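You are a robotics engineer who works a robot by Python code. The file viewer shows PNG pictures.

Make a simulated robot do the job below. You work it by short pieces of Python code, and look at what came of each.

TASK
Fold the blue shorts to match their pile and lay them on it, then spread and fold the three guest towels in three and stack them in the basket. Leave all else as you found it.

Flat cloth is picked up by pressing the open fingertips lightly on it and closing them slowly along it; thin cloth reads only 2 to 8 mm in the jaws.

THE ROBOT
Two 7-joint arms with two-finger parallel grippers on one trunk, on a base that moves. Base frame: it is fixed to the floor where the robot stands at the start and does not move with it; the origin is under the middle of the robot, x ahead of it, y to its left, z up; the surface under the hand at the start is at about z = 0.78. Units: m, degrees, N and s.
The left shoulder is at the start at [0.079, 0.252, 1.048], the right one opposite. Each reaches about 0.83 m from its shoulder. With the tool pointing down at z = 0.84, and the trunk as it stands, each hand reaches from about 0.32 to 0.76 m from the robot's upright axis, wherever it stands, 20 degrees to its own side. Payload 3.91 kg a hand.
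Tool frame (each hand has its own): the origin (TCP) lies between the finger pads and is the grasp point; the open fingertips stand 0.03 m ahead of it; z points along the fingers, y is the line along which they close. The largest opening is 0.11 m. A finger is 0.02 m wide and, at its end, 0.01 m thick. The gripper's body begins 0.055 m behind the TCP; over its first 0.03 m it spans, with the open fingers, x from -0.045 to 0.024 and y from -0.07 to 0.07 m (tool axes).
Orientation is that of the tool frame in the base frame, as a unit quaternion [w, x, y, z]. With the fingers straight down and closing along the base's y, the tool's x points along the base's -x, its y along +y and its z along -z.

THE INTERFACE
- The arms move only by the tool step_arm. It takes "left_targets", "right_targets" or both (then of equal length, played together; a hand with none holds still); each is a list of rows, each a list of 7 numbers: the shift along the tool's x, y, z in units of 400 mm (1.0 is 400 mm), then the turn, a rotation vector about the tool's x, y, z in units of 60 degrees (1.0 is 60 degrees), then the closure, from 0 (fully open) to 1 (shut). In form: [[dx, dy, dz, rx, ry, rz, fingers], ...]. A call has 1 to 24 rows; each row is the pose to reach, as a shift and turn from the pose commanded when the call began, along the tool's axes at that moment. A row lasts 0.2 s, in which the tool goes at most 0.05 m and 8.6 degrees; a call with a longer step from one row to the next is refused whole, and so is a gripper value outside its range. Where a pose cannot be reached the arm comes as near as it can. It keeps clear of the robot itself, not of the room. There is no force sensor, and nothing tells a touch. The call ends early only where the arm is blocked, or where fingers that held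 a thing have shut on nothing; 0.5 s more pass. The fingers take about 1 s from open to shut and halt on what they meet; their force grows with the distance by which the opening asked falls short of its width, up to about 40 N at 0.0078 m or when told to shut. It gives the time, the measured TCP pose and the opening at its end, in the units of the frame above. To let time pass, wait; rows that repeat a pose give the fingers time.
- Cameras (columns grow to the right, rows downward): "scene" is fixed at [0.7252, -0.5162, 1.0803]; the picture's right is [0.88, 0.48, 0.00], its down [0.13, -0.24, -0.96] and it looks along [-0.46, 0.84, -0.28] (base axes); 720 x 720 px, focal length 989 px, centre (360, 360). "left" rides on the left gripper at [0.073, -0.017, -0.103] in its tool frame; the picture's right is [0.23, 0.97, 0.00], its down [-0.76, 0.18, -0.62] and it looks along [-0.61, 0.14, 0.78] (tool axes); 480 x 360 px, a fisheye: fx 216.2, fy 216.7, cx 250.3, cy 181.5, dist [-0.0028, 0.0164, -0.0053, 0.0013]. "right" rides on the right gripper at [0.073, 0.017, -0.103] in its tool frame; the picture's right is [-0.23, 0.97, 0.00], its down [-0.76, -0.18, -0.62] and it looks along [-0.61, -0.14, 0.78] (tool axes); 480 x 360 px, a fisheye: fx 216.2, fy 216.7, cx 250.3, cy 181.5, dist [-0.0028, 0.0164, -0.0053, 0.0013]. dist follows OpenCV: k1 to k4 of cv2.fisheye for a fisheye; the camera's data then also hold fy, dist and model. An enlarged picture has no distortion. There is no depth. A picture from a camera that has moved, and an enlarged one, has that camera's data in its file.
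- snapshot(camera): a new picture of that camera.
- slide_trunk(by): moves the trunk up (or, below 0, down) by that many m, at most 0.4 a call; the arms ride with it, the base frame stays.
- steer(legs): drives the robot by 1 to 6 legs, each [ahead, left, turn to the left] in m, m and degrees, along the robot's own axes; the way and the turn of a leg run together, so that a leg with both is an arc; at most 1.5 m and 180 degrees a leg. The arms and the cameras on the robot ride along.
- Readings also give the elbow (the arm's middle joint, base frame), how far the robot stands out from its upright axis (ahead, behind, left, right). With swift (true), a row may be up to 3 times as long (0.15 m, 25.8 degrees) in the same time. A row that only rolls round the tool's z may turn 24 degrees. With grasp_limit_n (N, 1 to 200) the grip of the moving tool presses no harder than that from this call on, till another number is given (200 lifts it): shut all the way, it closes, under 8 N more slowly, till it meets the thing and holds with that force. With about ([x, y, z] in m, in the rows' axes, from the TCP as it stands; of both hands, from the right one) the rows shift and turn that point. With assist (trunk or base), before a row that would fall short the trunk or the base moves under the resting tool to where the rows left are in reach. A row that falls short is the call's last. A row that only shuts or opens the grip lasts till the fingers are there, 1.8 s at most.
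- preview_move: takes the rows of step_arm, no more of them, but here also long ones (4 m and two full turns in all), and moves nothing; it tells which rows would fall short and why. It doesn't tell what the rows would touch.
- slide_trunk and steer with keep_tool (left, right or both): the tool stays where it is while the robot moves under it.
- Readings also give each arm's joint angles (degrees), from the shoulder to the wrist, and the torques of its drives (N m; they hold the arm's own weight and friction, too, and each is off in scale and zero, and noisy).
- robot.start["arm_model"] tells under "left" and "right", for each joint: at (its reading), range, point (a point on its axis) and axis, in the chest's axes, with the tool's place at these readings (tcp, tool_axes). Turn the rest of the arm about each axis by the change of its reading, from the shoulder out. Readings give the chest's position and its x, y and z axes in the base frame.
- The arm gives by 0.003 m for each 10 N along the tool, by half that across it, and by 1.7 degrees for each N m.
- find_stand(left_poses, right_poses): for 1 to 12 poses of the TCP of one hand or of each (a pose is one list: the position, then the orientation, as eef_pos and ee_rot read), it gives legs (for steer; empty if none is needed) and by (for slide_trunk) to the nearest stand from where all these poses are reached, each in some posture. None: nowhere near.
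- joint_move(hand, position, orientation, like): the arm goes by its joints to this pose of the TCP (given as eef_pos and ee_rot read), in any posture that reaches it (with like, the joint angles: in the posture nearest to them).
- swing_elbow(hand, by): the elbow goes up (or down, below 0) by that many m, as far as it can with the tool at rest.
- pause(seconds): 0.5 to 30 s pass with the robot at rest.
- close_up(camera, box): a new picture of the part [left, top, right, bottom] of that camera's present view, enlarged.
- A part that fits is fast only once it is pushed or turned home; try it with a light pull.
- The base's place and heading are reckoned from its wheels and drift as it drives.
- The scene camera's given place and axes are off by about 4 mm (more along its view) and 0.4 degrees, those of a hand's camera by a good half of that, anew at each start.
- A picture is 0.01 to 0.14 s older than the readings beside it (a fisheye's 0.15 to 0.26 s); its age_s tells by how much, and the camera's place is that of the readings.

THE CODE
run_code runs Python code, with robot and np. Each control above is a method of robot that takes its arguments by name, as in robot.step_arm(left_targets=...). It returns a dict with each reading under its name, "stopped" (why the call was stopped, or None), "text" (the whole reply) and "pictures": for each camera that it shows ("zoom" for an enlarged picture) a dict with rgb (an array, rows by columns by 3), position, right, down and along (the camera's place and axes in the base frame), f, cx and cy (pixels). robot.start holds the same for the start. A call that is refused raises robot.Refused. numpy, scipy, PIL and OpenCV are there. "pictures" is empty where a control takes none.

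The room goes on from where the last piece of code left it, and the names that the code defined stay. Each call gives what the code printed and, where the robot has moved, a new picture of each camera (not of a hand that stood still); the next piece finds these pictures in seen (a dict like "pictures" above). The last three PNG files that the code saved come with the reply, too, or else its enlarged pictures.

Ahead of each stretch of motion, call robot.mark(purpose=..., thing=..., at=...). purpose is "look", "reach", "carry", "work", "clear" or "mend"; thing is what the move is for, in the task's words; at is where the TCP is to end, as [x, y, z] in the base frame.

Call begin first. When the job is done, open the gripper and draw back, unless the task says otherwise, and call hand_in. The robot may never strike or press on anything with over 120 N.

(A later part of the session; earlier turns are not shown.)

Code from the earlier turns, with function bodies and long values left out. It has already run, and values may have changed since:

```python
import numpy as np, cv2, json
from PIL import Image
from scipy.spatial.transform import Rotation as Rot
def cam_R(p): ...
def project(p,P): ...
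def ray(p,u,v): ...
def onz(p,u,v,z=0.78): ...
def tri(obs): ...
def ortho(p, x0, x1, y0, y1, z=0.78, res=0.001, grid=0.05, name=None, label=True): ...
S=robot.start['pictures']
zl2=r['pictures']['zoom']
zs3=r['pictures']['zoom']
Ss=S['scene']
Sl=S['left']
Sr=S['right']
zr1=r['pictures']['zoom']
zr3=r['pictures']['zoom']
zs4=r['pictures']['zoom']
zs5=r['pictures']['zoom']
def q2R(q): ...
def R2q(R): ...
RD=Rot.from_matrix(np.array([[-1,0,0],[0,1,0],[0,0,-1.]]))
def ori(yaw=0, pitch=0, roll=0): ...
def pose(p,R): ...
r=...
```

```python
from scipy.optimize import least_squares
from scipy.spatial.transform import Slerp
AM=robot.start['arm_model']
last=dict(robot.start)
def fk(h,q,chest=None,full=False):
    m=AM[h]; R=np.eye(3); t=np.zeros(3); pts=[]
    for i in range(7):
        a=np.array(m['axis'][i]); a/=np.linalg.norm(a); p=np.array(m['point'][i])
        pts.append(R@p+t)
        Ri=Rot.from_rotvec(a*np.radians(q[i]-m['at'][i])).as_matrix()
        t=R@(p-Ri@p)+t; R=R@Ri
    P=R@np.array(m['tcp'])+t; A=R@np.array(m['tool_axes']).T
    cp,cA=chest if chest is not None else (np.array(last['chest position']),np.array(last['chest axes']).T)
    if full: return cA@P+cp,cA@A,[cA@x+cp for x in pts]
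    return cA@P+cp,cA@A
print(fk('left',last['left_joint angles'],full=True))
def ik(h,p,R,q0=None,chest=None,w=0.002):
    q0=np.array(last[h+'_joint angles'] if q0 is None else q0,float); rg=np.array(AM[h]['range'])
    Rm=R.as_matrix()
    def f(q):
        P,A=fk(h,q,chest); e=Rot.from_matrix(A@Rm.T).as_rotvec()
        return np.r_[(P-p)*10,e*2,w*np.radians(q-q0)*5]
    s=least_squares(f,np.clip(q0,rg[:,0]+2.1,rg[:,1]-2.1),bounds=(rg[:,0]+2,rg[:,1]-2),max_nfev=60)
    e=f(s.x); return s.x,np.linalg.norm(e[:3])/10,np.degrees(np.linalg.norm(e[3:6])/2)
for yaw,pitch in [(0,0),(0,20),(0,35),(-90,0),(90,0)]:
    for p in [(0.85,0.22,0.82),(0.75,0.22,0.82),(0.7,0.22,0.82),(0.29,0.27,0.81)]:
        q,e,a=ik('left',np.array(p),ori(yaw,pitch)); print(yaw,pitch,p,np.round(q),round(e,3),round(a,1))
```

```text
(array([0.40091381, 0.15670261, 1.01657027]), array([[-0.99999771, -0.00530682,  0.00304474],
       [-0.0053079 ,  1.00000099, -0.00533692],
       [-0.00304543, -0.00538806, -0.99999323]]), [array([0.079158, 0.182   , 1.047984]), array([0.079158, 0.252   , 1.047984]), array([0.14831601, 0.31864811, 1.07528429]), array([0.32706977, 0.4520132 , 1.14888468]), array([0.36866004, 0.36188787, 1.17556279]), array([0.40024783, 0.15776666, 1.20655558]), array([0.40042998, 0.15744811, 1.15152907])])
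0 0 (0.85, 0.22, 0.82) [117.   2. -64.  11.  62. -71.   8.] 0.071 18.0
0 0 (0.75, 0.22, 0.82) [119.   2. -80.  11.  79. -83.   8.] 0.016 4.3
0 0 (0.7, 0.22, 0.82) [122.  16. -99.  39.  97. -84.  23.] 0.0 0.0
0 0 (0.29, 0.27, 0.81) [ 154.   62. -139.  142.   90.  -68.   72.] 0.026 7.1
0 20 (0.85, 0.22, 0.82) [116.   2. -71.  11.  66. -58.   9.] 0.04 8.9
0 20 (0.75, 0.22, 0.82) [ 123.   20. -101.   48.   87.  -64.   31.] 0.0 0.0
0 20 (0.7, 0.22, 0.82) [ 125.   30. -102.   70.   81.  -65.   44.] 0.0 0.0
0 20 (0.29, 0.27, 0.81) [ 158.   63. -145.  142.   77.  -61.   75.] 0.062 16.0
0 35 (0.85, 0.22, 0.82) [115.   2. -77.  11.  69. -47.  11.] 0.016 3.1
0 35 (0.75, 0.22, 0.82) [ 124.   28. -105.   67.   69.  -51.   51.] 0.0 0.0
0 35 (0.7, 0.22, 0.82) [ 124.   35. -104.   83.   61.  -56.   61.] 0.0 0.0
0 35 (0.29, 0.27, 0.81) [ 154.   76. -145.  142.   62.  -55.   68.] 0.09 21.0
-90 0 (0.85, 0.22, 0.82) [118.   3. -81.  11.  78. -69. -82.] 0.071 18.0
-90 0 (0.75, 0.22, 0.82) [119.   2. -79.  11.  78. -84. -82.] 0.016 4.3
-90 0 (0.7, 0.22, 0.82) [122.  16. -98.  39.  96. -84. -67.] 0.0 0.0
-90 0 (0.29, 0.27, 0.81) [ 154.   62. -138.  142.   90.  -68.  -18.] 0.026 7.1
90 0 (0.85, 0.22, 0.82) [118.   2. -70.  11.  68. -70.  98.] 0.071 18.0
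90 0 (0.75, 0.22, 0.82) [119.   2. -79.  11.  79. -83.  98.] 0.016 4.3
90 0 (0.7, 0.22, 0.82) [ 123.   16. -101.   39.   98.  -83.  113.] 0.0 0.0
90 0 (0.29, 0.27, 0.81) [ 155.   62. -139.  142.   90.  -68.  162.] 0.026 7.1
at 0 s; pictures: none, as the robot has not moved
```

```python
from scipy.interpolate import PchipInterpolator
cmd={}
def meas(h): return np.array(last[h+'_eef_pos']), q2R(last[h+'_ee_rot'])
def sync(h=None):
    for k in ([h] if h else ['left','right']):
        p,R=meas(k); cmd[k]=[p,R,cmd[k][2] if k in cmd else 0.0]
sync()
def upd(r):
    for k,v in r.items():
        if k not in('pictures',): last[k]=v
    return r
def clo(w): return float(np.clip(1-w/0.11,0,1))
def row(h,p,R,f):
    p0,R0,_=cmd[h]
    return [float(v) for v in np.r_[R0.inv().apply(np.asarray(p)-p0)/0.4,np.degrees((R0.inv()*R).as_rotvec())/60,np.clip(f,0,1)]]
def dense(h,wps,N=400,start=None):
    s=start or cmd[h]
    P=[np.array(s[0])]; Rs=[s[1]]; F=[s[2]]
    for w in wps:
        P.append(P[-1] if w[0] is None else np.array(w[0],float))
        Rs.append(Rs[-1] if len(w)<2 or w[1] is None else w[1])
        F.append(F[-1] if len(w)<3 or w[2] is None else w[2])
    return np.array(P),Rot.concatenate(Rs),np.array(F)
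def plan(L=None,Rt=None,v=0.04,w=8.0,df=0.25,ease=True,n=None):
    W={h:dense(h,x) for h,x in (('left',L),('right',Rt)) if x is not None}
    K=len(next(iter(W.values()))[0])
    seg=np.zeros(K-1)
    for h,(P,Rs,F) in W.items():
        assert len(P)==K
        seg=np.maximum(seg,np.linalg.norm(np.diff(P,axis=0),axis=1)/v)
        seg=np.maximum(seg,np.degrees((Rs[:-1].inv()*Rs[1:]).magnitude())/w)
        seg=np.maximum(seg,np.abs(np.diff(F))/df)
    T=np.r_[0,np.cumsum(np.maximum(seg,1e-3))]
    tt=np.linspace(0,T[-1],1500); D={}; c=np.zeros(len(tt)-1)
    for h,(P,Rs,F) in W.items():
        p=PchipInterpolator(T,P)(tt) if K>2 else P[0]+np.outer(tt/T[-1],P[1]-P[0])
        R=Slerp(T,Rs)(tt); f=np.interp(tt,T,F); D[h]=(p,R,f)
        c=np.maximum(c,np.linalg.norm(np.diff(p,axis=0),axis=1)/v)
        c=np.maximum(c,np.degrees((R[:-1].inv()*R[1:]).magnitude())/w)
        c=np.maximum(c,np.abs(np.diff(f))/df)
    C=np.r_[0,np.cumsum(c+1e-9)]
    m=n or int(np.ceil(C[-1]+(1 if ease and C[-1]>2 else 0)-1e-3)); m=max(m,1)
    st=np.ones(m)
    if ease and m>2: st[0]=st[-1]=0.5
    idx=np.clip(np.searchsorted(C,np.cumsum(st)/st.sum()*C[-1]-1e-9),0,len(tt)-1); idx[-1]=len(tt)-1
    return {h:[(p[i],R[int(i)],float(f[i])) for i in idx] for h,(p,R,f) in D.items()}
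def cat(*pl):
    return {h:sum([p[h] for p in pl],[]) for h in pl[0]}
def status():
    for h in ('left','right'):
        p,R=meas(h); print(h,np.round(p,4),'err mm',np.round((p-cmd[h][0])*1000,1),'deg',round(np.degrees((R.inv()*cmd[h][1]).magnitude()),1),'w',last[h+'_width'],'q',last[h+'_joint angles'])
    print('t',last['t'],'base',last['robot x, y, heading'],'chest',last['chest position'])
def run(pl,quiet=False,**kw):
    n=len(next(iter(pl.values()))); k=int(np.ceil(n/24)); b=np.linspace(0,n,k+1).round().astype(int)
    for i in range(k):
        a={h+'_targets':[row(h,*x) for x in pl[h][b[i]:b[i+1]]] for h in pl}
        r=upd(robot.step_arm(**a,**kw))
        for h in pl: cmd[h]=list(pl[h][b[i+1]-1])
        if r['stopped']:
            print('STOPPED',r['stopped']); print(r['text']); status()
            for h in pl: sync(h)
            return r
    if not quiet: status()
    return r
def prev(pl):
    n=len(next(iter(pl.values()))); idx=np.unique(np.linspace(0,n-1,min(n,24)).round().astype(int))
    r=robot.preview_move(**{h+'_targets':[row(h,*pl[h][i]) for i in idx] for h in pl}); print(n,'rows;',r['text']); return r
C0=np.array([0.510,-0.205]); U=np.array([0.118,0.993]); V=np.array([0.993,-0.118])
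def sh(s,t,z): return np.r_[C0+s*U+t*V,z]
gL=sh(0.44,-0.29,0.815); gR=sh(0.028,-0.185,0.815); print(gL,gR)
RL=ori(-96.8); RR=ori(-96.8)
pl=plan([(gL+[0,0,0.06],RL,clo(0.06)),(gL,)],[(gR+[0,0,0.06],RR,clo(0.06)),(gR,)])
prev(pl)
```

```text
[0.27395 0.26614 0.815  ] [ 0.329599 -0.155366  0.815   ]
15 rows; left hand would fall short: row 8, 9, 10, 11, 12, 13, 14, 15 (row 8: joint 4 at its end (1 is at the shoulder); short by 0.02 m and 8.0 degrees; the last pose is in reach with the trunk moved by 0.1 m; with assist the robot looks for a place from which the rows are in reach)
at 0 s; pictures: scene
```

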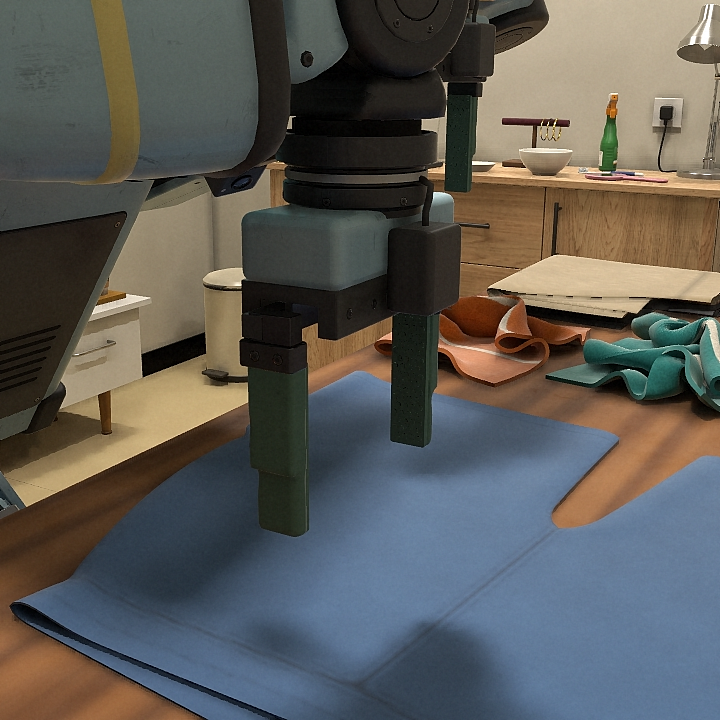

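```python
def steer(legs,**kw):
    r=upd(robot.steer(legs=legs,**kw)); sync()
    if r['stopped']: print('STOPPED',r['stopped'],r['text'])
    status(); return r
gL=sh(0.44,-0.295,0.815); gR=sh(0.028,-0.187,0.815)
robot.mark(purpose='reach',thing='blue shorts',at=[float(x) for x in gL])
steer([[-0.16,0,0]])
pl=plan([(gL+[0,0,0.075],RL,clo(0.06))],[(gR+[0,0,0.075],RR,clo(0.06))])
prev(pl)
```

```text
left [0.2453 0.1566 1.0171] err mm [0. 0. 0.] deg 0.0 w 0.11 q [144.6, 41.9, -84.5, 120.5, 114.0, -98.2, 81.5]
right [ 0.3565 -0.142   0.9238] err mm [0. 0. 0.] deg 0.0 w 0.11 q [125.8, 33.9, -82.3, 101.9, -86.2, 98.2, -111.7]
t 1.8 base [-0.154, 0.0019, -0.0] chest [-0.0934, -0.0003, 1.0591]
14 rows; every row is in reach
at 2 s; pictures: scene, right, left
```

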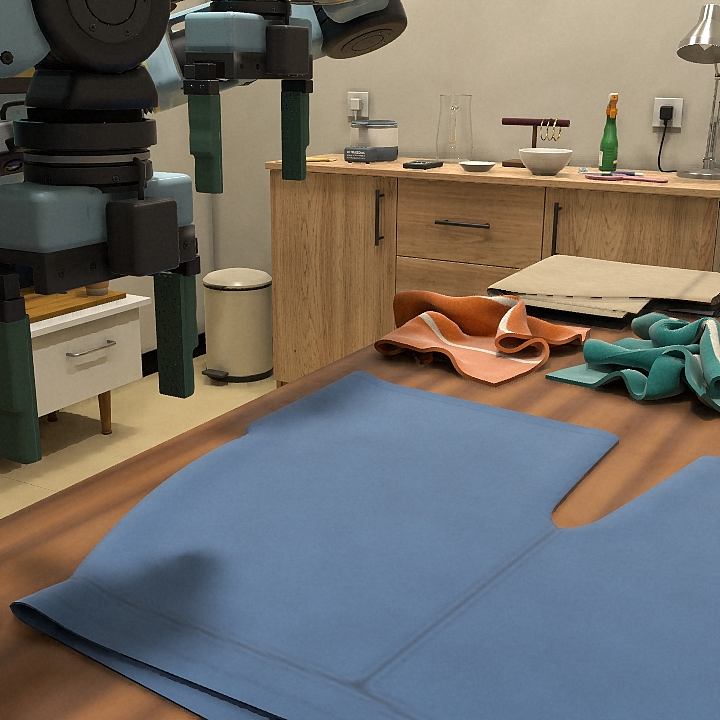

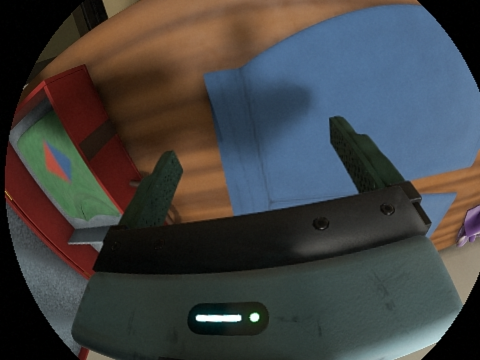

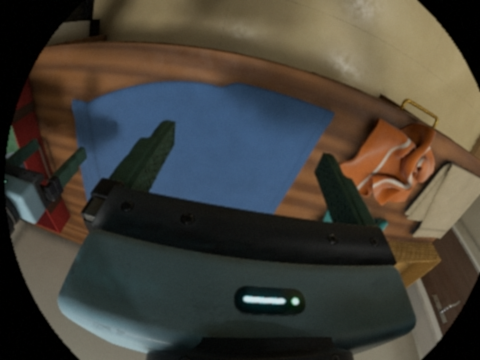

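```python
A1=dict(seen)
ortho(A1['left'],0.0,0.7,-0.5,1.0,z=0.785,res=0.001,grid=0.05,name='a.png')
ortho(A1['right'],0.0,0.8,-0.9,0.4,z=0.785,res=0.001,grid=0.05,name='b.png')
def wide(c):
    return robot.close_up(camera=c,box=[0,0,480,360])['pictures']['zoom']
wl=wide('left'); wr=wide('right')
Image.fromarray(np.hstack([cv2.resize(wl['rgb'],(800,800)),cv2.resize(wr['rgb'],(800,800))])).save('c.png')
```

```text
at 2 s; pictures: a.png, b.png, c.png
```

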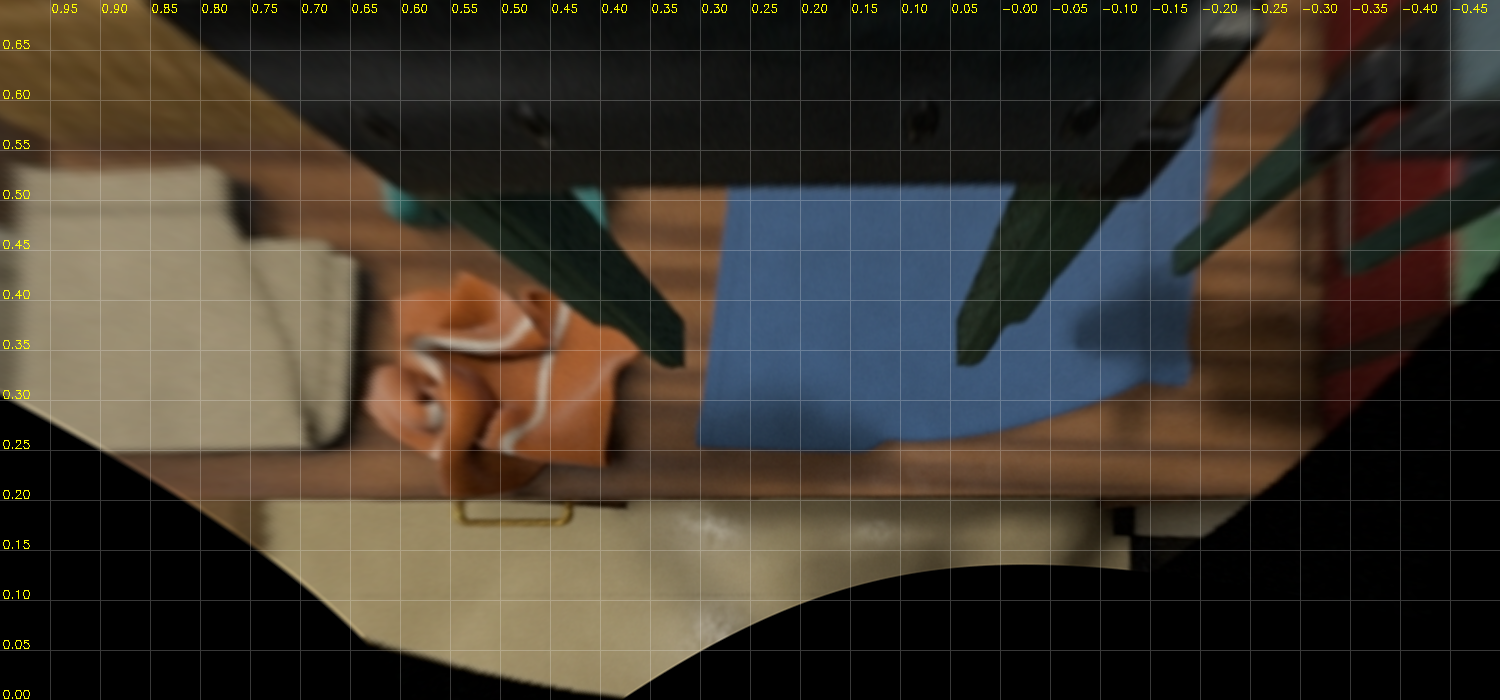

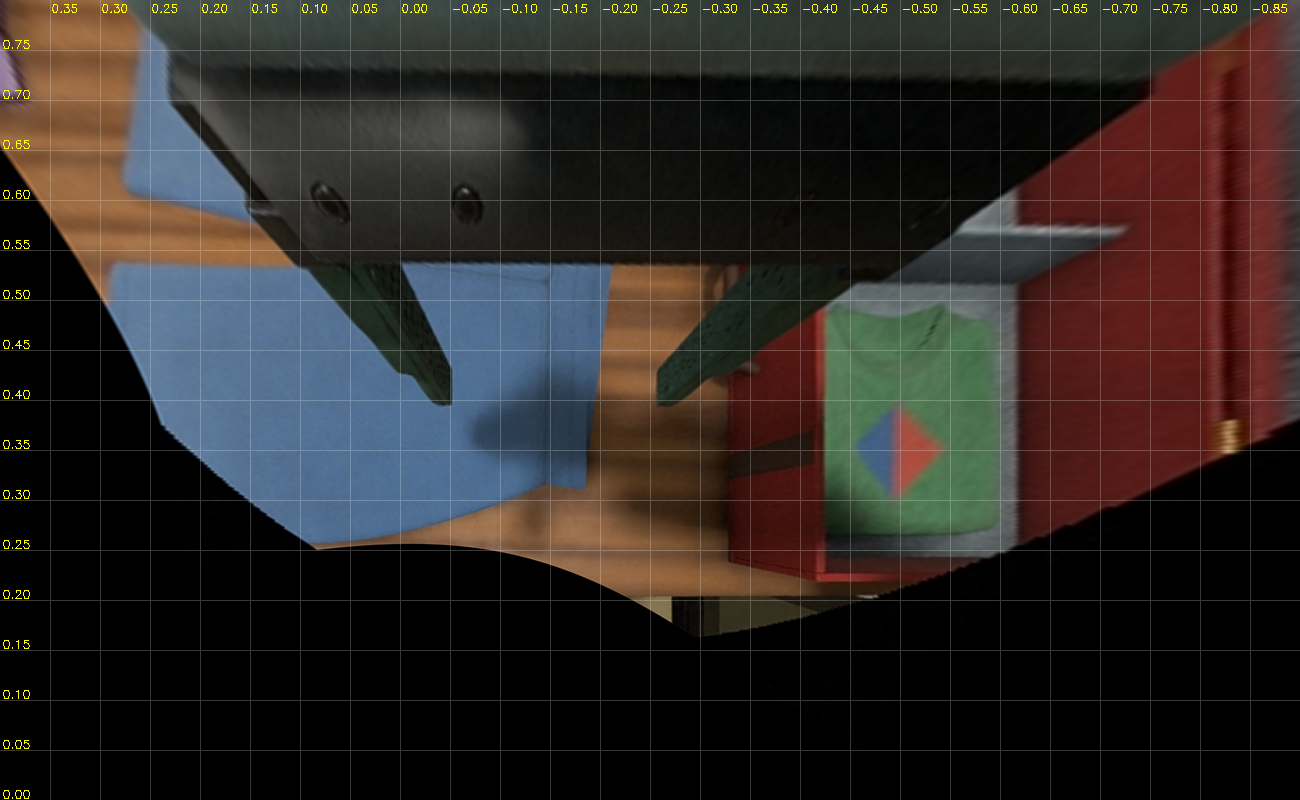

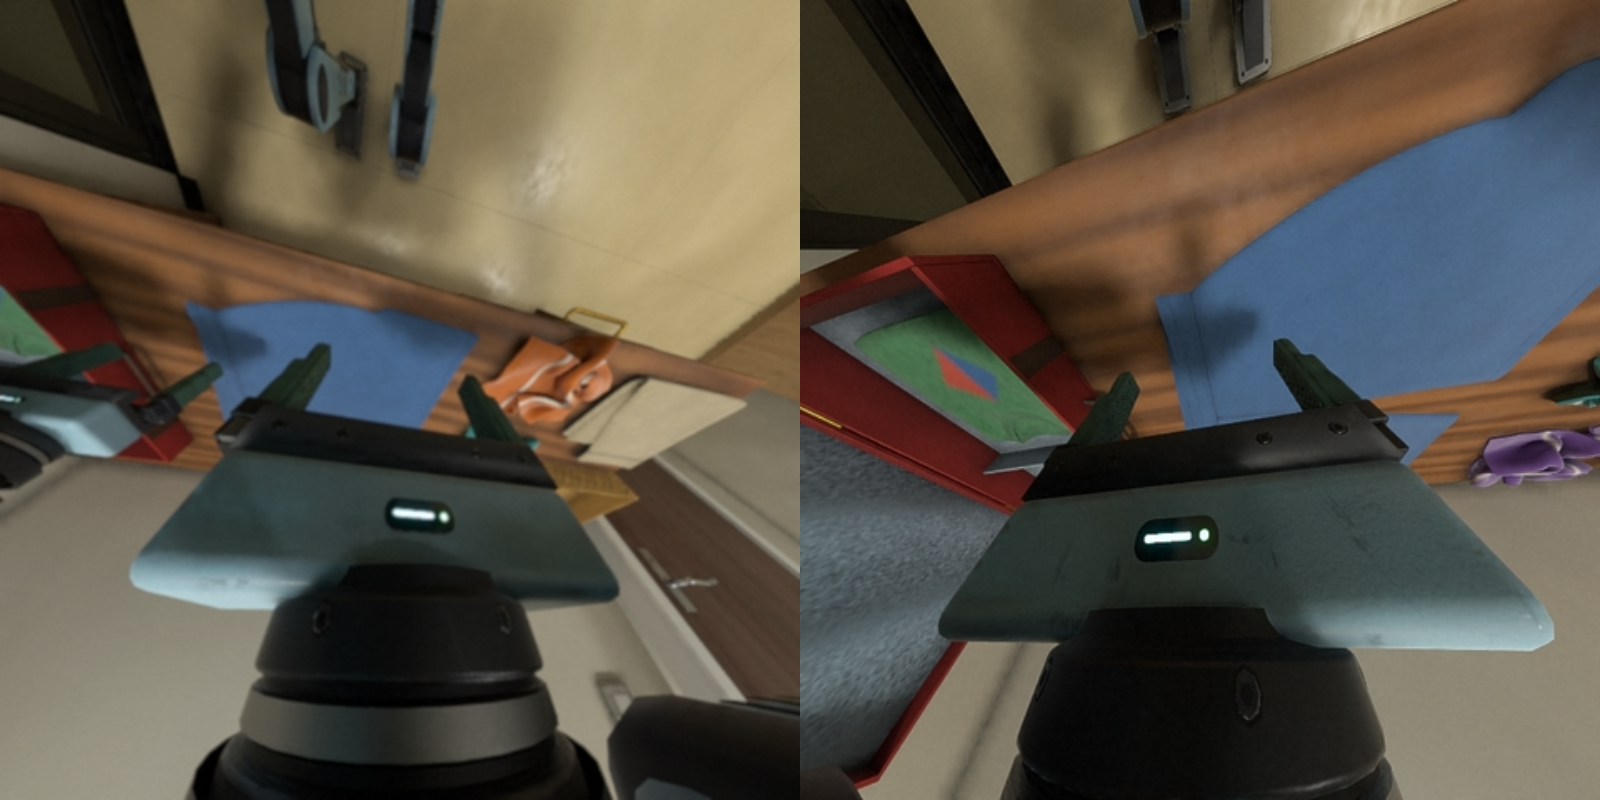

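```python
gL=np.array([0.267,0.272,0.815]); gR=np.array([0.326,-0.162,0.815])
RL=ori(-95); RR=ori(-96)
robot.mark(purpose='reach',thing='blue shorts',at=[float(x) for x in gL])
pl=plan([(gL+[0,0,0.03],RL,clo(0.054))],[(gR+[0,0,0.03],RR,clo(0.054))])
run(pl)
def zoomtool(c,half=60,name=None):
    r=robot.close_up(camera=c,box=[250-half,150-half,250+half,150+half]); return r['pictures']['zoom']
```

```text
left [0.2665 0.2726 0.8448] err mm [-0.5  0.6 -0.2] deg 0.3 w 0.0536 q [121.5, 62.8, -90.9, 126.3, 87.9, -88.5, -31.8]
right [ 0.3263 -0.1622  0.8449] err mm [ 0.3 -0.2 -0.1] deg 0.1 w 0.053 q [118.1, 39.8, -86.4, 110.8, -93.3, 91.7, -13.4]
t 4.9 base [-0.1545, 0.0019, -0.0] chest [-0.0935, -0.0002, 1.0597]
at 5 s; pictures: scene, right, left
```

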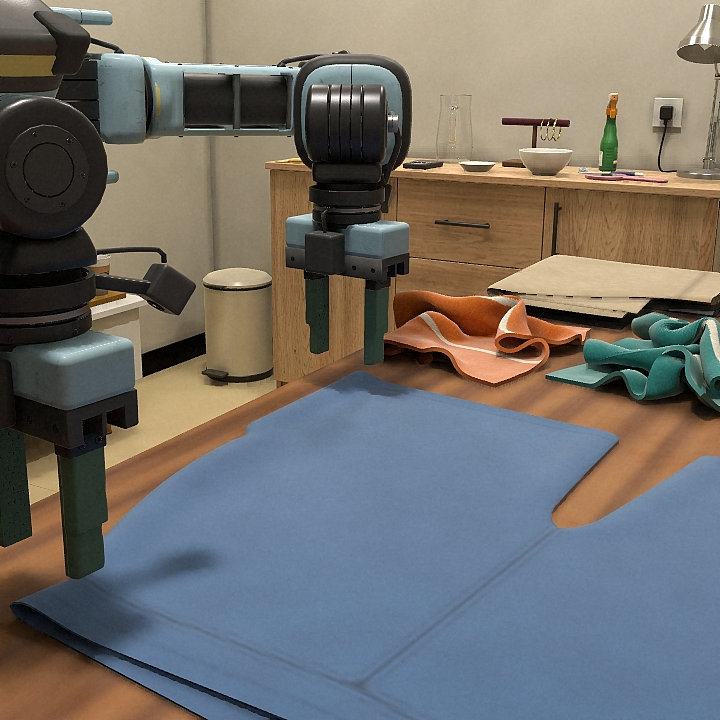

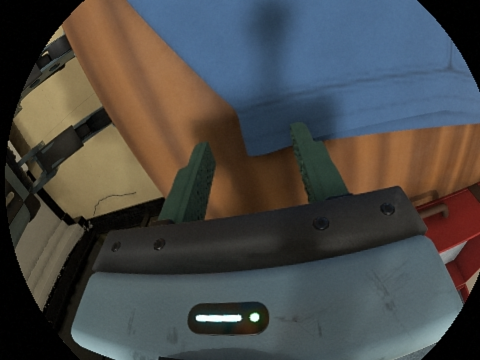

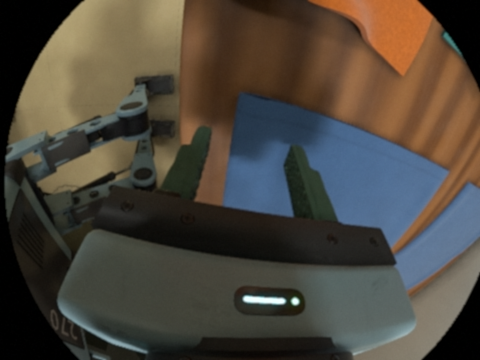

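```python
def foot(im,x1,y1,res,p,R,w,col=(255,0,0)):
    for sg in (1,-1):
        pts=[np.asarray(p)+R.apply([a,sg*(w/2+b),0.03]) for a,b in ((-.01,0),(.01,0),(.01,.01),(-.01,.01))]
        cv2.polylines(im,[np.array([[(y1-q[1])/res,(x1-q[0])/res] for q in pts]).round().astype(np.int32)],True,col,1)
def local(pic,c,z,half=0.1,res=0.0004,feet=(),grid=0.02):
    im=ortho(pic,c[0]-half,c[0]+half,c[1]-half,c[1]+half,z=z,res=res,grid=grid)
    for p,R,w in feet: foot(im,c[0]+half,c[1]+half,res,p,R,w)
    return im
def save(name,*ims):
    H=max(i.shape[0] for i in ims)
    Image.fromarray(np.hstack([np.pad(i,((0,H-i.shape[0]),(0,6),(0,0))) for i in ims])).save(name)
A2=dict(seen)
save('a.png',local(A2['left'],gL,0.788,feet=[(gL,RL,0.054)]),local(A2['right'],gR,0.788,feet=[(gR,RR,0.054)]))
print(tri([(A2['right'],249,156),(A1['right'],204,75),(Ss,11,605)]))
print(tri([(A2['left'],240,93),(A1['left'],334,113),(Sl,1098/3,90/3)]))
print(tri([(A2['right'],451,69),(A1['right'],269,202),(Sr,741/3,317/3),(Ss,357,684)]))
print(tri([(A2['left'],403,76),(Sl,1082/3,330/3),(Ss,495,384)]))
```

```text
(array([ 0.31566638, -0.18061729,  0.79416008]), array([0.0023, 0.0033, 0.0018]))
(array([0.25617124, 0.30360255, 0.78520649]), array([0.0017, 0.001 , 0.0025]))
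(array([ 0.51765423, -0.1461174 ,  0.79029569]), array([0.0042, 0.0042, 0.002 , 0.0015]))
(array([0.39090927, 0.3514833 , 0.78508412]), array([0.0039, 0.0024, 0.0062]))
at 5 s; pictures: a.png
```

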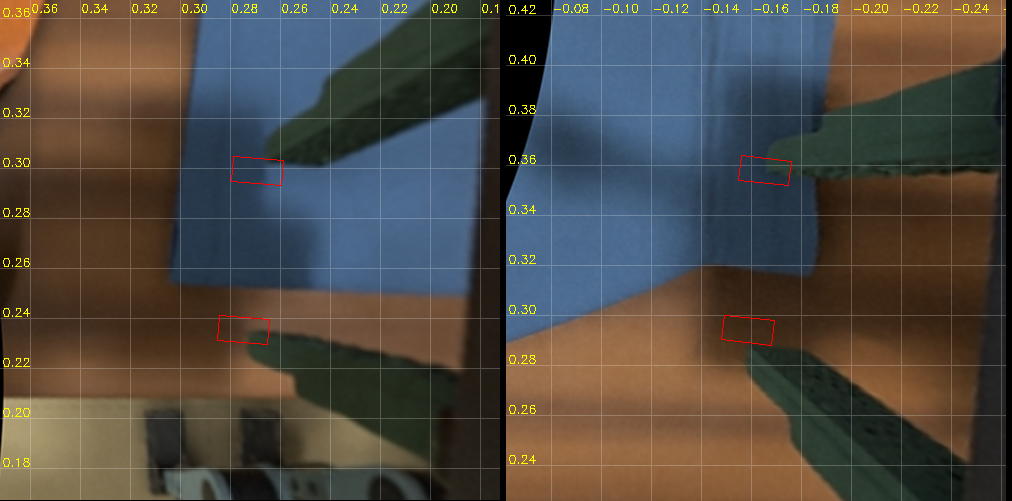

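```python
gL=np.array([0.267,0.274,0.811]); gR=np.array([0.330,-0.158,0.811])
robot.mark(purpose='reach',thing='blue shorts',at=[float(x) for x in gL])
tq0={h:np.array(last[h+'_joint torques']) for h in ('left','right')}
pl=plan([(gL,)],[(gR,)],v=0.012)
run(pl)
for h in tq0: print(h,np.round(np.array(last[h+'_joint torques'])-tq0[h],2))
```

```text
left [0.2664 0.2737 0.814 ] err mm [-0.6 -0.3  3. ] deg 0.5 w 0.0534 q [117.6, 62.8, -92.5, 125.7, 83.3, -85.3, -31.9]
right [ 0.3294 -0.1583  0.8162] err mm [-0.6 -0.3  5.2] deg 0.6 w 0.0528 q [115.2, 38.8, -87.9, 109.5, -97.1, 89.2, -13.6]
t 6.0 base [-0.1545, 0.0019, -0.1] chest [-0.0948, -0.0003, 1.06]
left [-2.97  1.19 -3.12  0.5   0.2   0.16 -0.03]
right [-4.54  0.39 -3.85  0.81  0.24 -0.43  0.03]
at 6 s; pictures: scene, right, left
```

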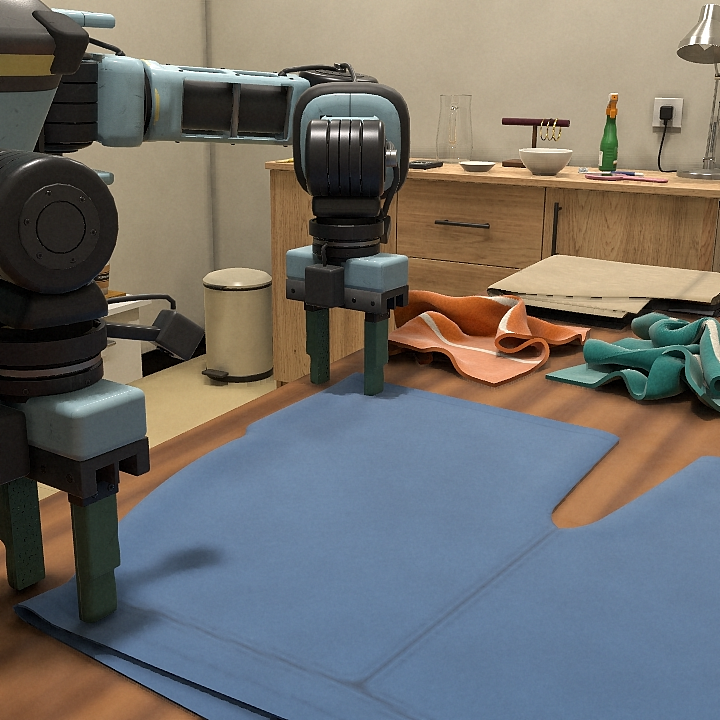

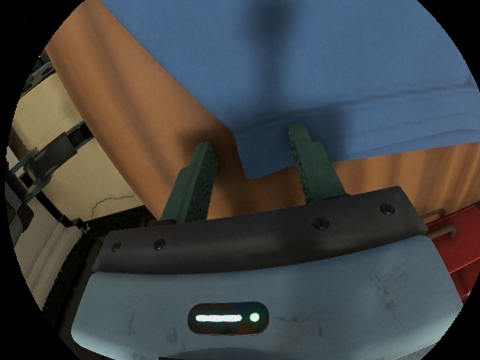

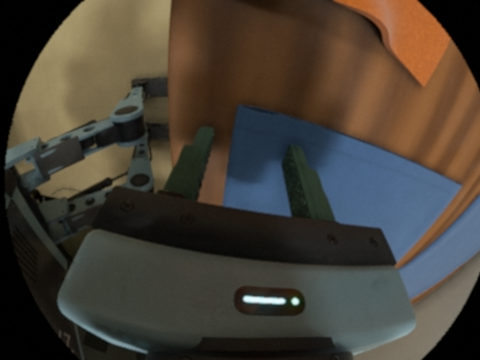

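```python
def pinch_rows(h,z,side=0.0,n=8,wend=0.013):
    # close from present opening; side=+1 keeps the +y finger in place, -1 the other, 0 symmetric
    p,R,f=cmd[h]; w0=(1-f)*0.11; y=R.apply([0,1,0]); y[2]=0; y/=np.linalg.norm(y); out=[]
    for w in list(np.linspace(w0,wend,n+1)[1:]):
        q=p+y*side*(w0-w)/2; q[2]=z; out.append((q,R,clo(w)))
    q=p+y*side*(w0-0.005)/2; q[2]=z
    out+= [(q,R,1.0),(q,R,1.0)]
    return out
robot.mark(purpose='reach',thing='blue shorts',at=[0.287,0.272,0.813])
pl={'left':pinch_rows('left',0.8128,0.8),'right':pinch_rows('right',0.8152,0.8)}
run(pl)
zl=zoomtool('left'); zr=zoomtool('right'); save('a.png',zl['rgb'],zr['rgb'])
```

```text
left [0.2865 0.2717 0.8148] err mm [-0.  -0.6  2. ] deg 0.3 w 0.0049 q [117.6, 60.3, -91.8, 121.3, 84.3, -85.8, -34.0]
right [ 0.3487 -0.1587  0.8177] err mm [-0.8  1.3  2.5] deg 0.3 w 0.0063 q [115.5, 37.5, -87.4, 104.8, -96.2, 89.4, -16.9]
t 8.2 base [-0.1545, 0.0019, -0.0] chest [-0.094, -0.0003, 1.0597]
at 8 s; pictures: scene, right, left, a.png
```

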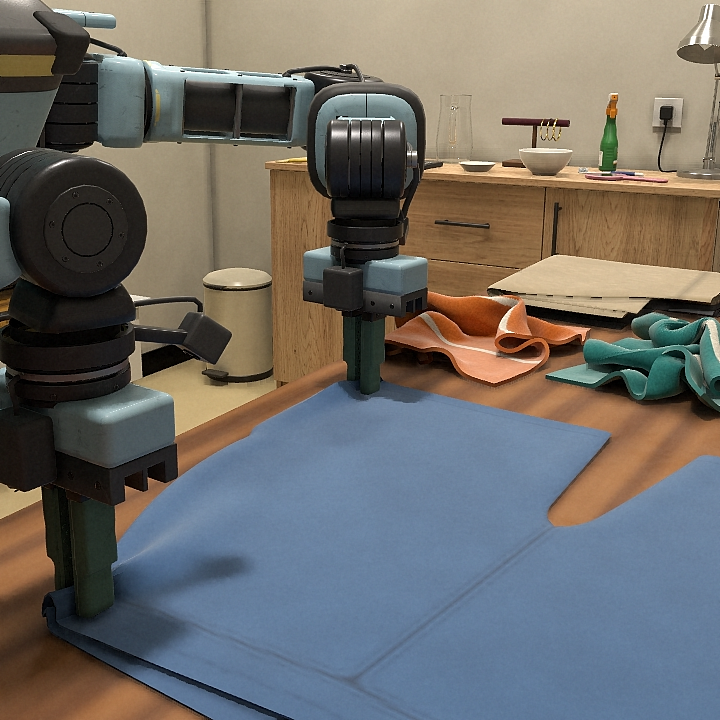

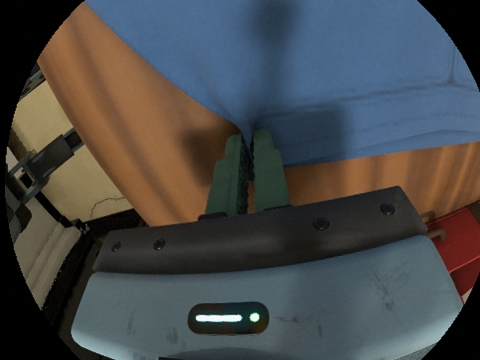

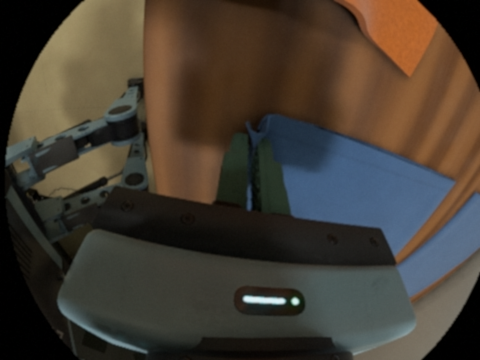

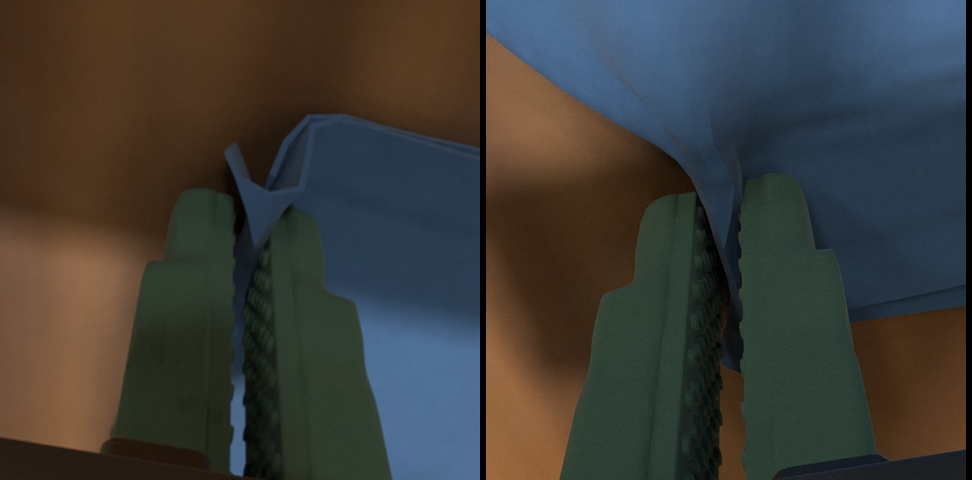

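```python
pL,pR=cmd['left'][0].copy(),cmd['right'][0].copy()
pl=plan([(pL+[-0.01,0.001,0.025],),(pL+[-0.09,0.010,0.12],)],[(pR+[-0.01,0.001,0.025],),(pR+[-0.10,0.011,0.095],)],v=0.022)
r=prev(pl)
if 'every row' in r['text']:
    robot.mark(purpose='work',thing='blue shorts',at=[float(x) for x in pl['left'][-1][0]])
    run(pl)
```

```text
8 rows; every row is in reach
left [0.1963 0.2822 0.9322] err mm [-0.2 -0.1 -0.6] deg 0.3 w 0.0042 q [131.4, 70.4, -82.5, 138.5, 103.3, -98.1, -25.9]
right [ 0.2497 -0.1492  0.9103] err mm [ 0.2 -0.2  0.1] deg 0.1 w 0.0063 q [124.3, 41.3, -81.2, 125.7, -83.6, 97.2, 0.8]
t 10.4 base [-0.1544, 0.0019, -0.0] chest [-0.0934, -0.0002, 1.0592]
at 11 s; pictures: scene, right, left
```

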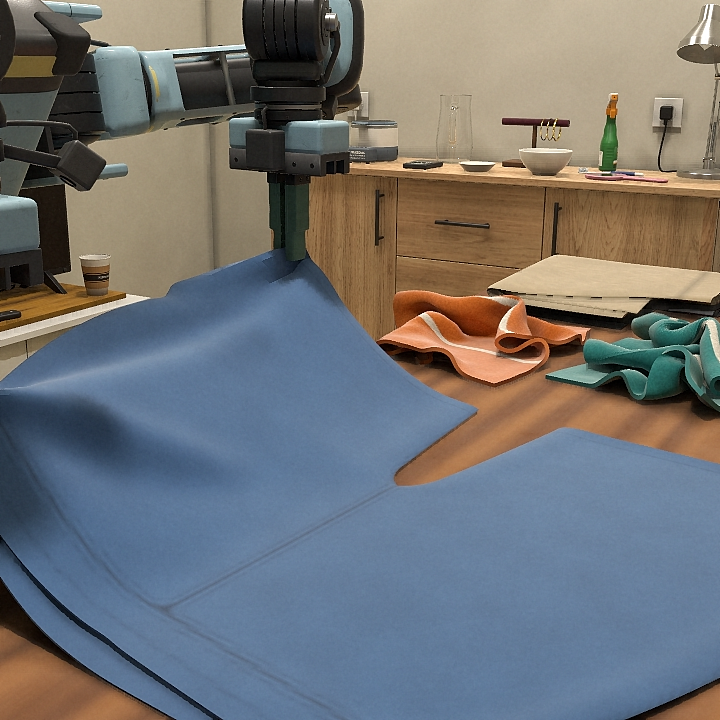

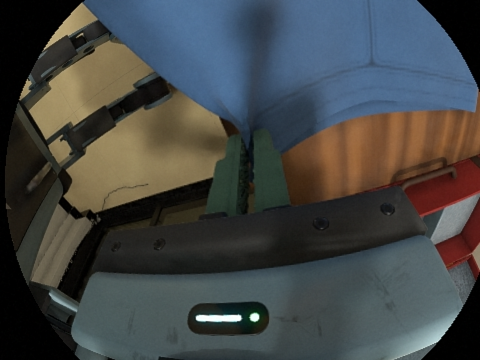

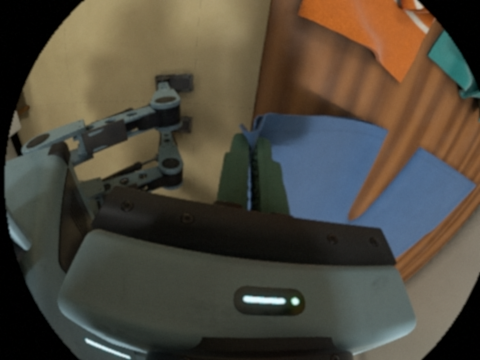

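```python
A3=dict(seen)
save('a.png',ortho(A3['left'],0.15,0.9,-0.35,0.45,z=0.787,res=0.0011),ortho(A3['right'],0.15,0.9,-0.35,0.45,z=0.787,res=0.0011))
print('crotch',tri([(A3['scene'],396,484),(A3['left'],349,218)]))
print('far inner hem',tri([(A3['scene'],565,428),(A3['left'],421,149)]))
print('near inner hem',tri([(A3['scene'],478,411),(A3['left'],387,130)]))
print('seam',tri([(A3['scene'],164,610),(A3['right'],372,65)]))
print('far outer hem',onz(A3['left'],476,185,0.786))
print('far waist',onz(A3['right'],476,111,0.792))
```

```text
crotch (array([0.41364579, 0.09863293, 0.78212071]), array([0.003, 0.003]))
far inner hem (array([0.48968644, 0.26736901, 0.78357384]), array([0.0051, 0.0051]))
near inner hem (array([0.40299384, 0.28097515, 0.78092673]), array([0.0055, 0.0055]))
seam (array([ 0.3909037 , -0.13742315,  0.79105834]), array([0.0001, 0.0001]))
far outer hem [0.75009393 0.22639023 0.786     ]
far waist [ 0.58976699 -0.22669706  0.792     ]
at 11 s; pictures: a.png
```

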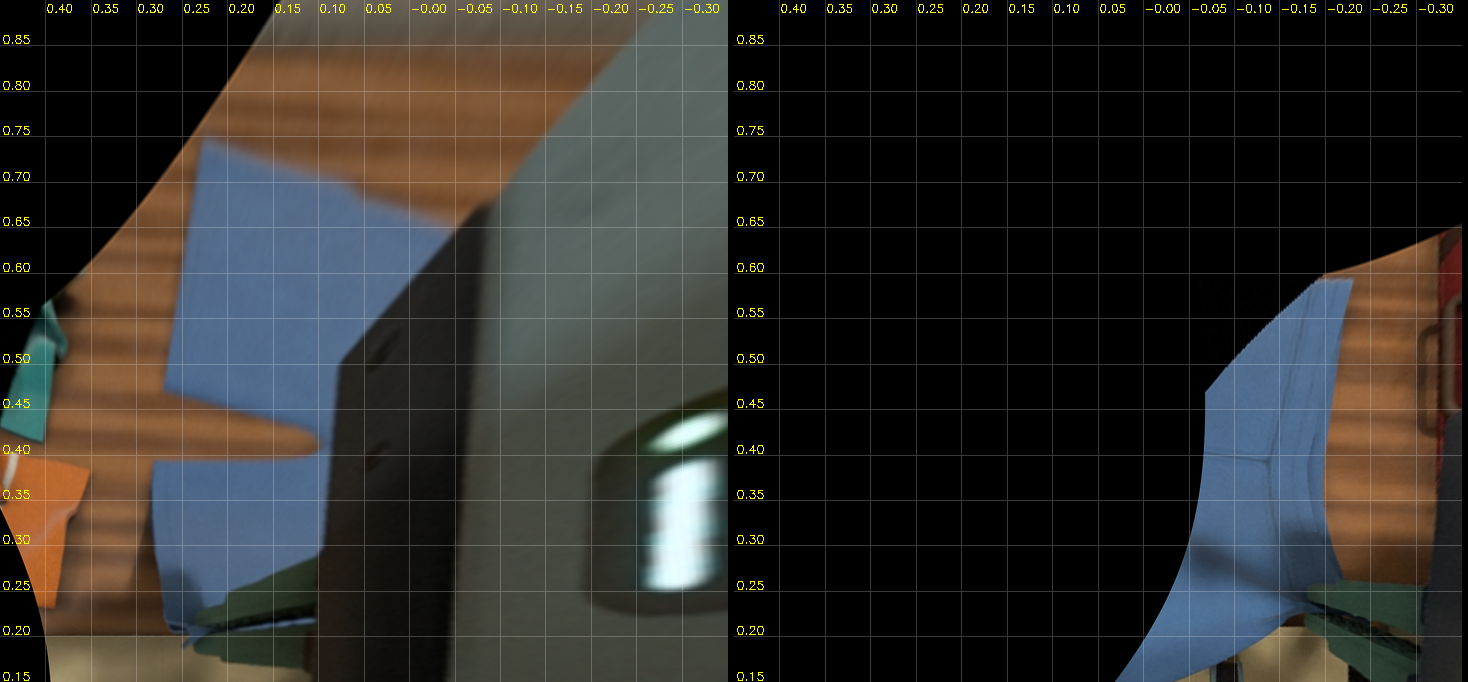

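```python
C0=np.array([0.385,-0.197]); U=np.array([0.096,0.995]); V=np.array([0.995,-0.096])
Z0=0.8125 # TCP height with fingertips on the bare table
robot.mark(purpose='work',thing='blue shorts',at=[0.682,0.231,0.83])
pl=plan([(sh(0.456,-0.16,Z0+0.195),),(sh(0.453,-0.05,Z0+0.238),)],[(sh(0.033,-0.105,Z0+0.118),),(sh(0.031,-0.07,Z0+0.135),)],v=0.035)
run(pl,quiet=True)
steer([[0.145,-0.013,0]])
```

```text
left [0.5243 0.2455 1.0499] err mm [0. 0. 0.] deg 0.0 w 0.0042 q [145.5, 43.8, -89.3, 90.3, 106.7, -106.0, -46.3]
right [ 0.4642 -0.1719  0.9473] err mm [0. 0. 0.] deg 0.0 w 0.0063 q [128.2, 38.7, -80.6, 110.2, -81.7, 100.5, -11.6]
t 14.7 base [-0.0108, -0.0161, -0.2] chest [0.0527, -0.0129, 1.059]
at 15 s; pictures: scene, right, left
```

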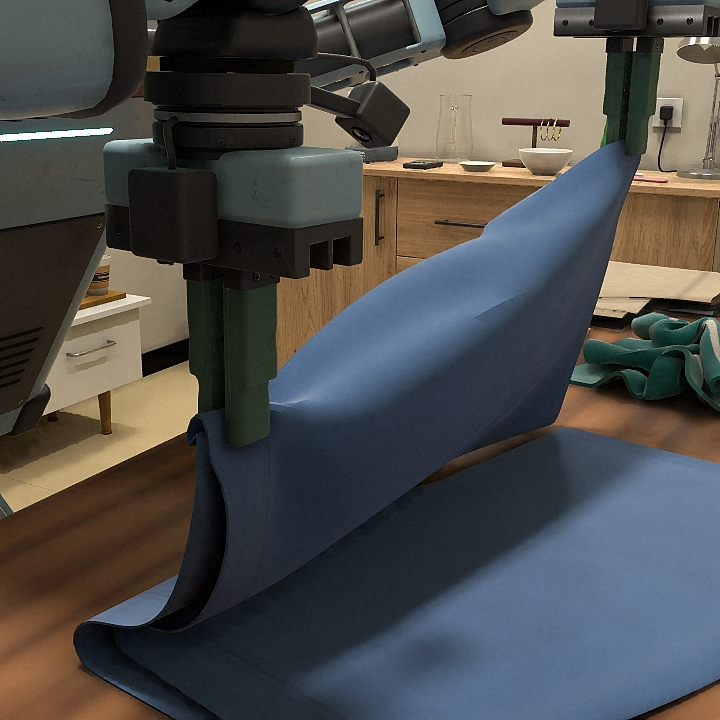

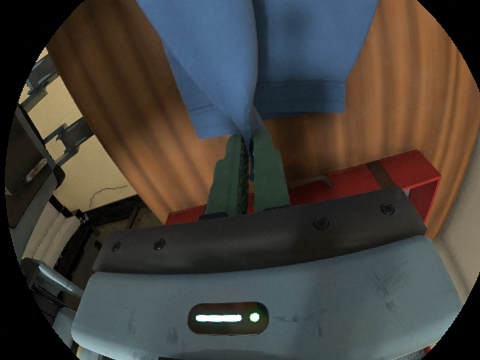

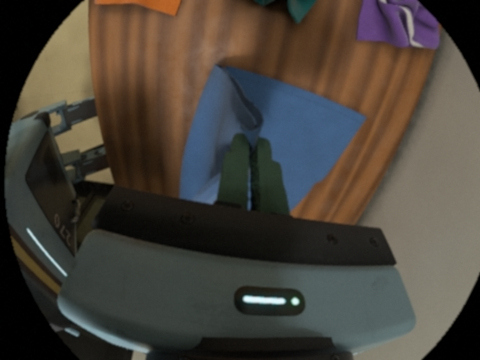

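```python
A4=dict(seen)
save('a.png',ortho(A4['left'],0.15,0.95,-0.1,0.65,z=0.787,res=0.0011),ortho(A4['right'],0.15,0.95,-0.4,0.3,z=0.787,res=0.0011))
print('far outer hem',onz(A4['left'],365,117,0.786))
print('far waist',onz(A4['right'],345,111,0.792))
print('fold waist',tri([(A4['scene'],74,640),(A4['right'],198,137)]))
print('inner hems',onz(A4['left'],219,64,0.786), onz(A4['scene'],565,428,0.787))
```

```text
far outer hem [0.75231513 0.22165344 0.786     ]
far waist [ 0.57725607 -0.22349695  0.792     ]
fold waist (array([ 0.3823894 , -0.19645664,  0.8014525 ]), array([0.0005, 0.0005]))
inner hems [0.46872738 0.26759612 0.786     ] [0.49320573 0.26893711 0.787     ]
at 15 s; pictures: a.png
```

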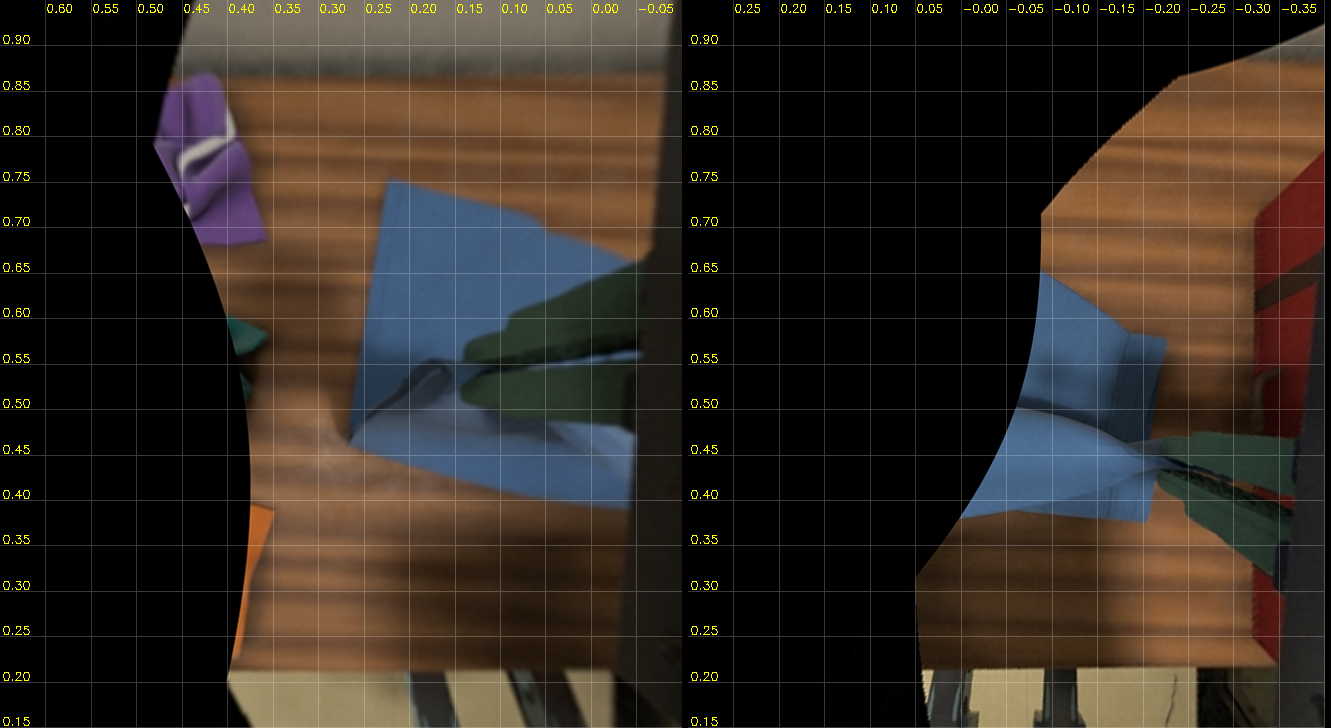

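```python
tl=np.array([0.698,0.208,0.836]); tr=np.array([0.534,-0.190,0.836])
RL2=Rot.from_euler('y',-6,degrees=True)*ori(-96)
RR2=Rot.from_euler('y',15,degrees=True)*ori(-96)
pl=plan([([0.625,0.224,0.955],),(tl,RL2)],[([0.508,-0.183,0.90],),(tr+[0.006,0,0],RR2)],v=0.03)
r=prev(pl)
if 'every row' in r['text']:
    robot.mark(purpose='work',thing='blue shorts',at=[float(x) for x in tl])
    run(pl)
    zl=zoomtool('left',80); zr=zoomtool('right',80); save('a.png',zl['rgb'],zr['rgb'])
```

```text
11 rows; every row is in reach
left [0.6977 0.2077 0.8365] err mm [-0.3 -0.3  0.5] deg 0.3 w 0.0042 q [123.0, 19.5, -95.5, 47.1, 90.8, -80.8, -68.4]
right [ 0.5399 -0.1896  0.8364] err mm [-0.1  0.4  0.4] deg 0.3 w 0.0063 q [117.3, 30.3, -85.9, 80.9, -83.5, 99.9, -32.7]
t 19.0 base [-0.0104, -0.0161, -0.2] chest [0.0523, -0.0127, 1.0593]
at 19 s; pictures: scene, right, left, a.png
```

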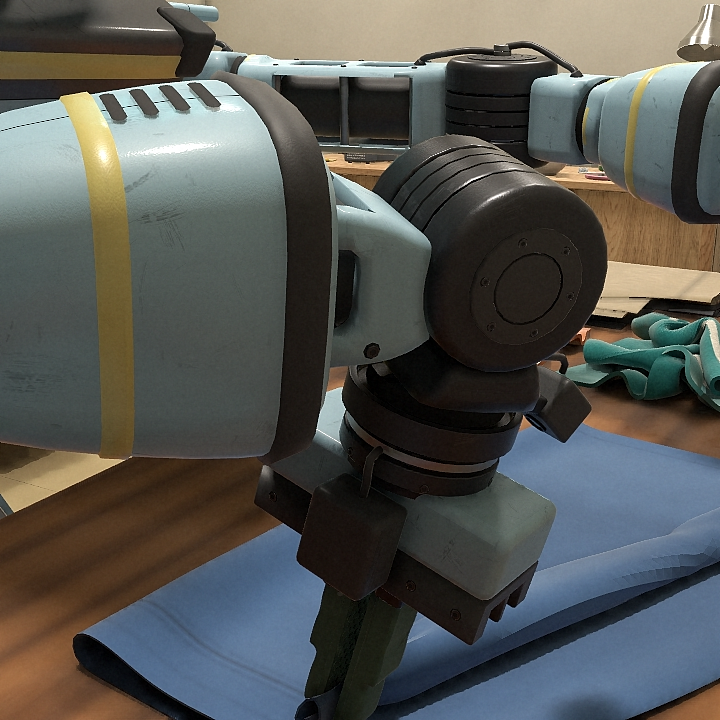

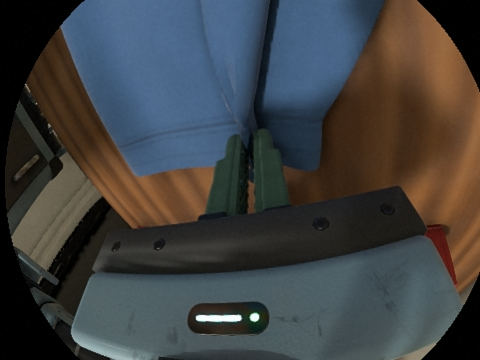

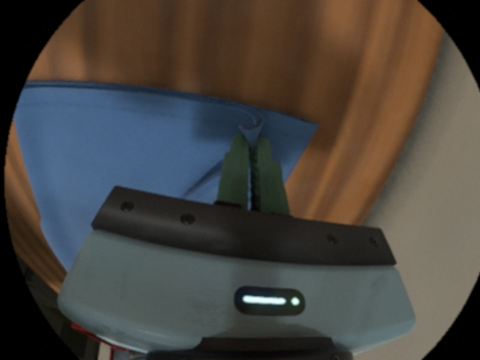

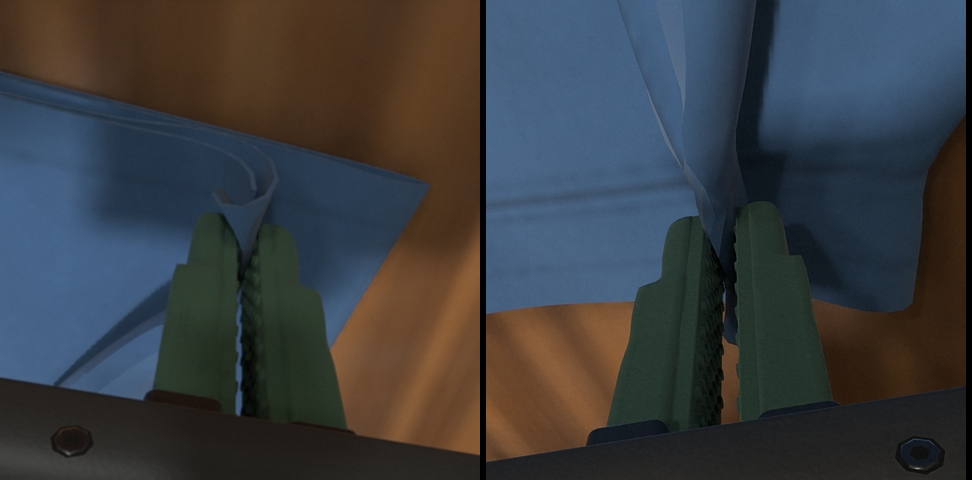

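```python
RL3=Rot.from_euler('y',-16,degrees=True)*ori(-96)
pl=plan([(tl+[0.035,-0.003,0.0],Rot.from_euler('y',-11,degrees=True)*ori(-96),clo(0.06)),(tl+[0.058,-0.005,0.012],RL3,clo(0.07)),(tl+[0.05,-0.005,0.07],RL3,clo(0.07))],
        [(tr+[0.041,-0.003,0.004],Rot.from_euler('y',6,degrees=True)*ori(-96),clo(0.06)),(tr+[0.064,-0.005,0.012],ori(-96),clo(0.07)),(tr+[0.06,-0.005,0.07],ori(-96),clo(0.07))],v=0.022,df=0.16)
r=prev(pl)
if 'every row' in r['text']:
    robot.mark(purpose='clear',thing='blue shorts',at=[float(x) for x in pl['left'][-1][0]])
    run(pl)
```

```text
9 rows; every row is in reach
left [0.7482 0.2034 0.9055] err mm [ 0.2  0.4 -0.5] deg 0.2 w 0.0705 q [128.2, 13.2, -94.7, 34.4, 89.9, -77.2, -74.4]
right [ 0.5943 -0.195   0.9064] err mm [0.3 0.  0.4] deg 0.3 w 0.0699 q [125.2, 30.2, -84.8, 79.4, -89.6, 96.5, -34.8]
t 21.4 base [-0.0104, -0.0161, -0.2] chest [0.0527, -0.0128, 1.0585]
at 21 s; pictures: scene, right, left
```

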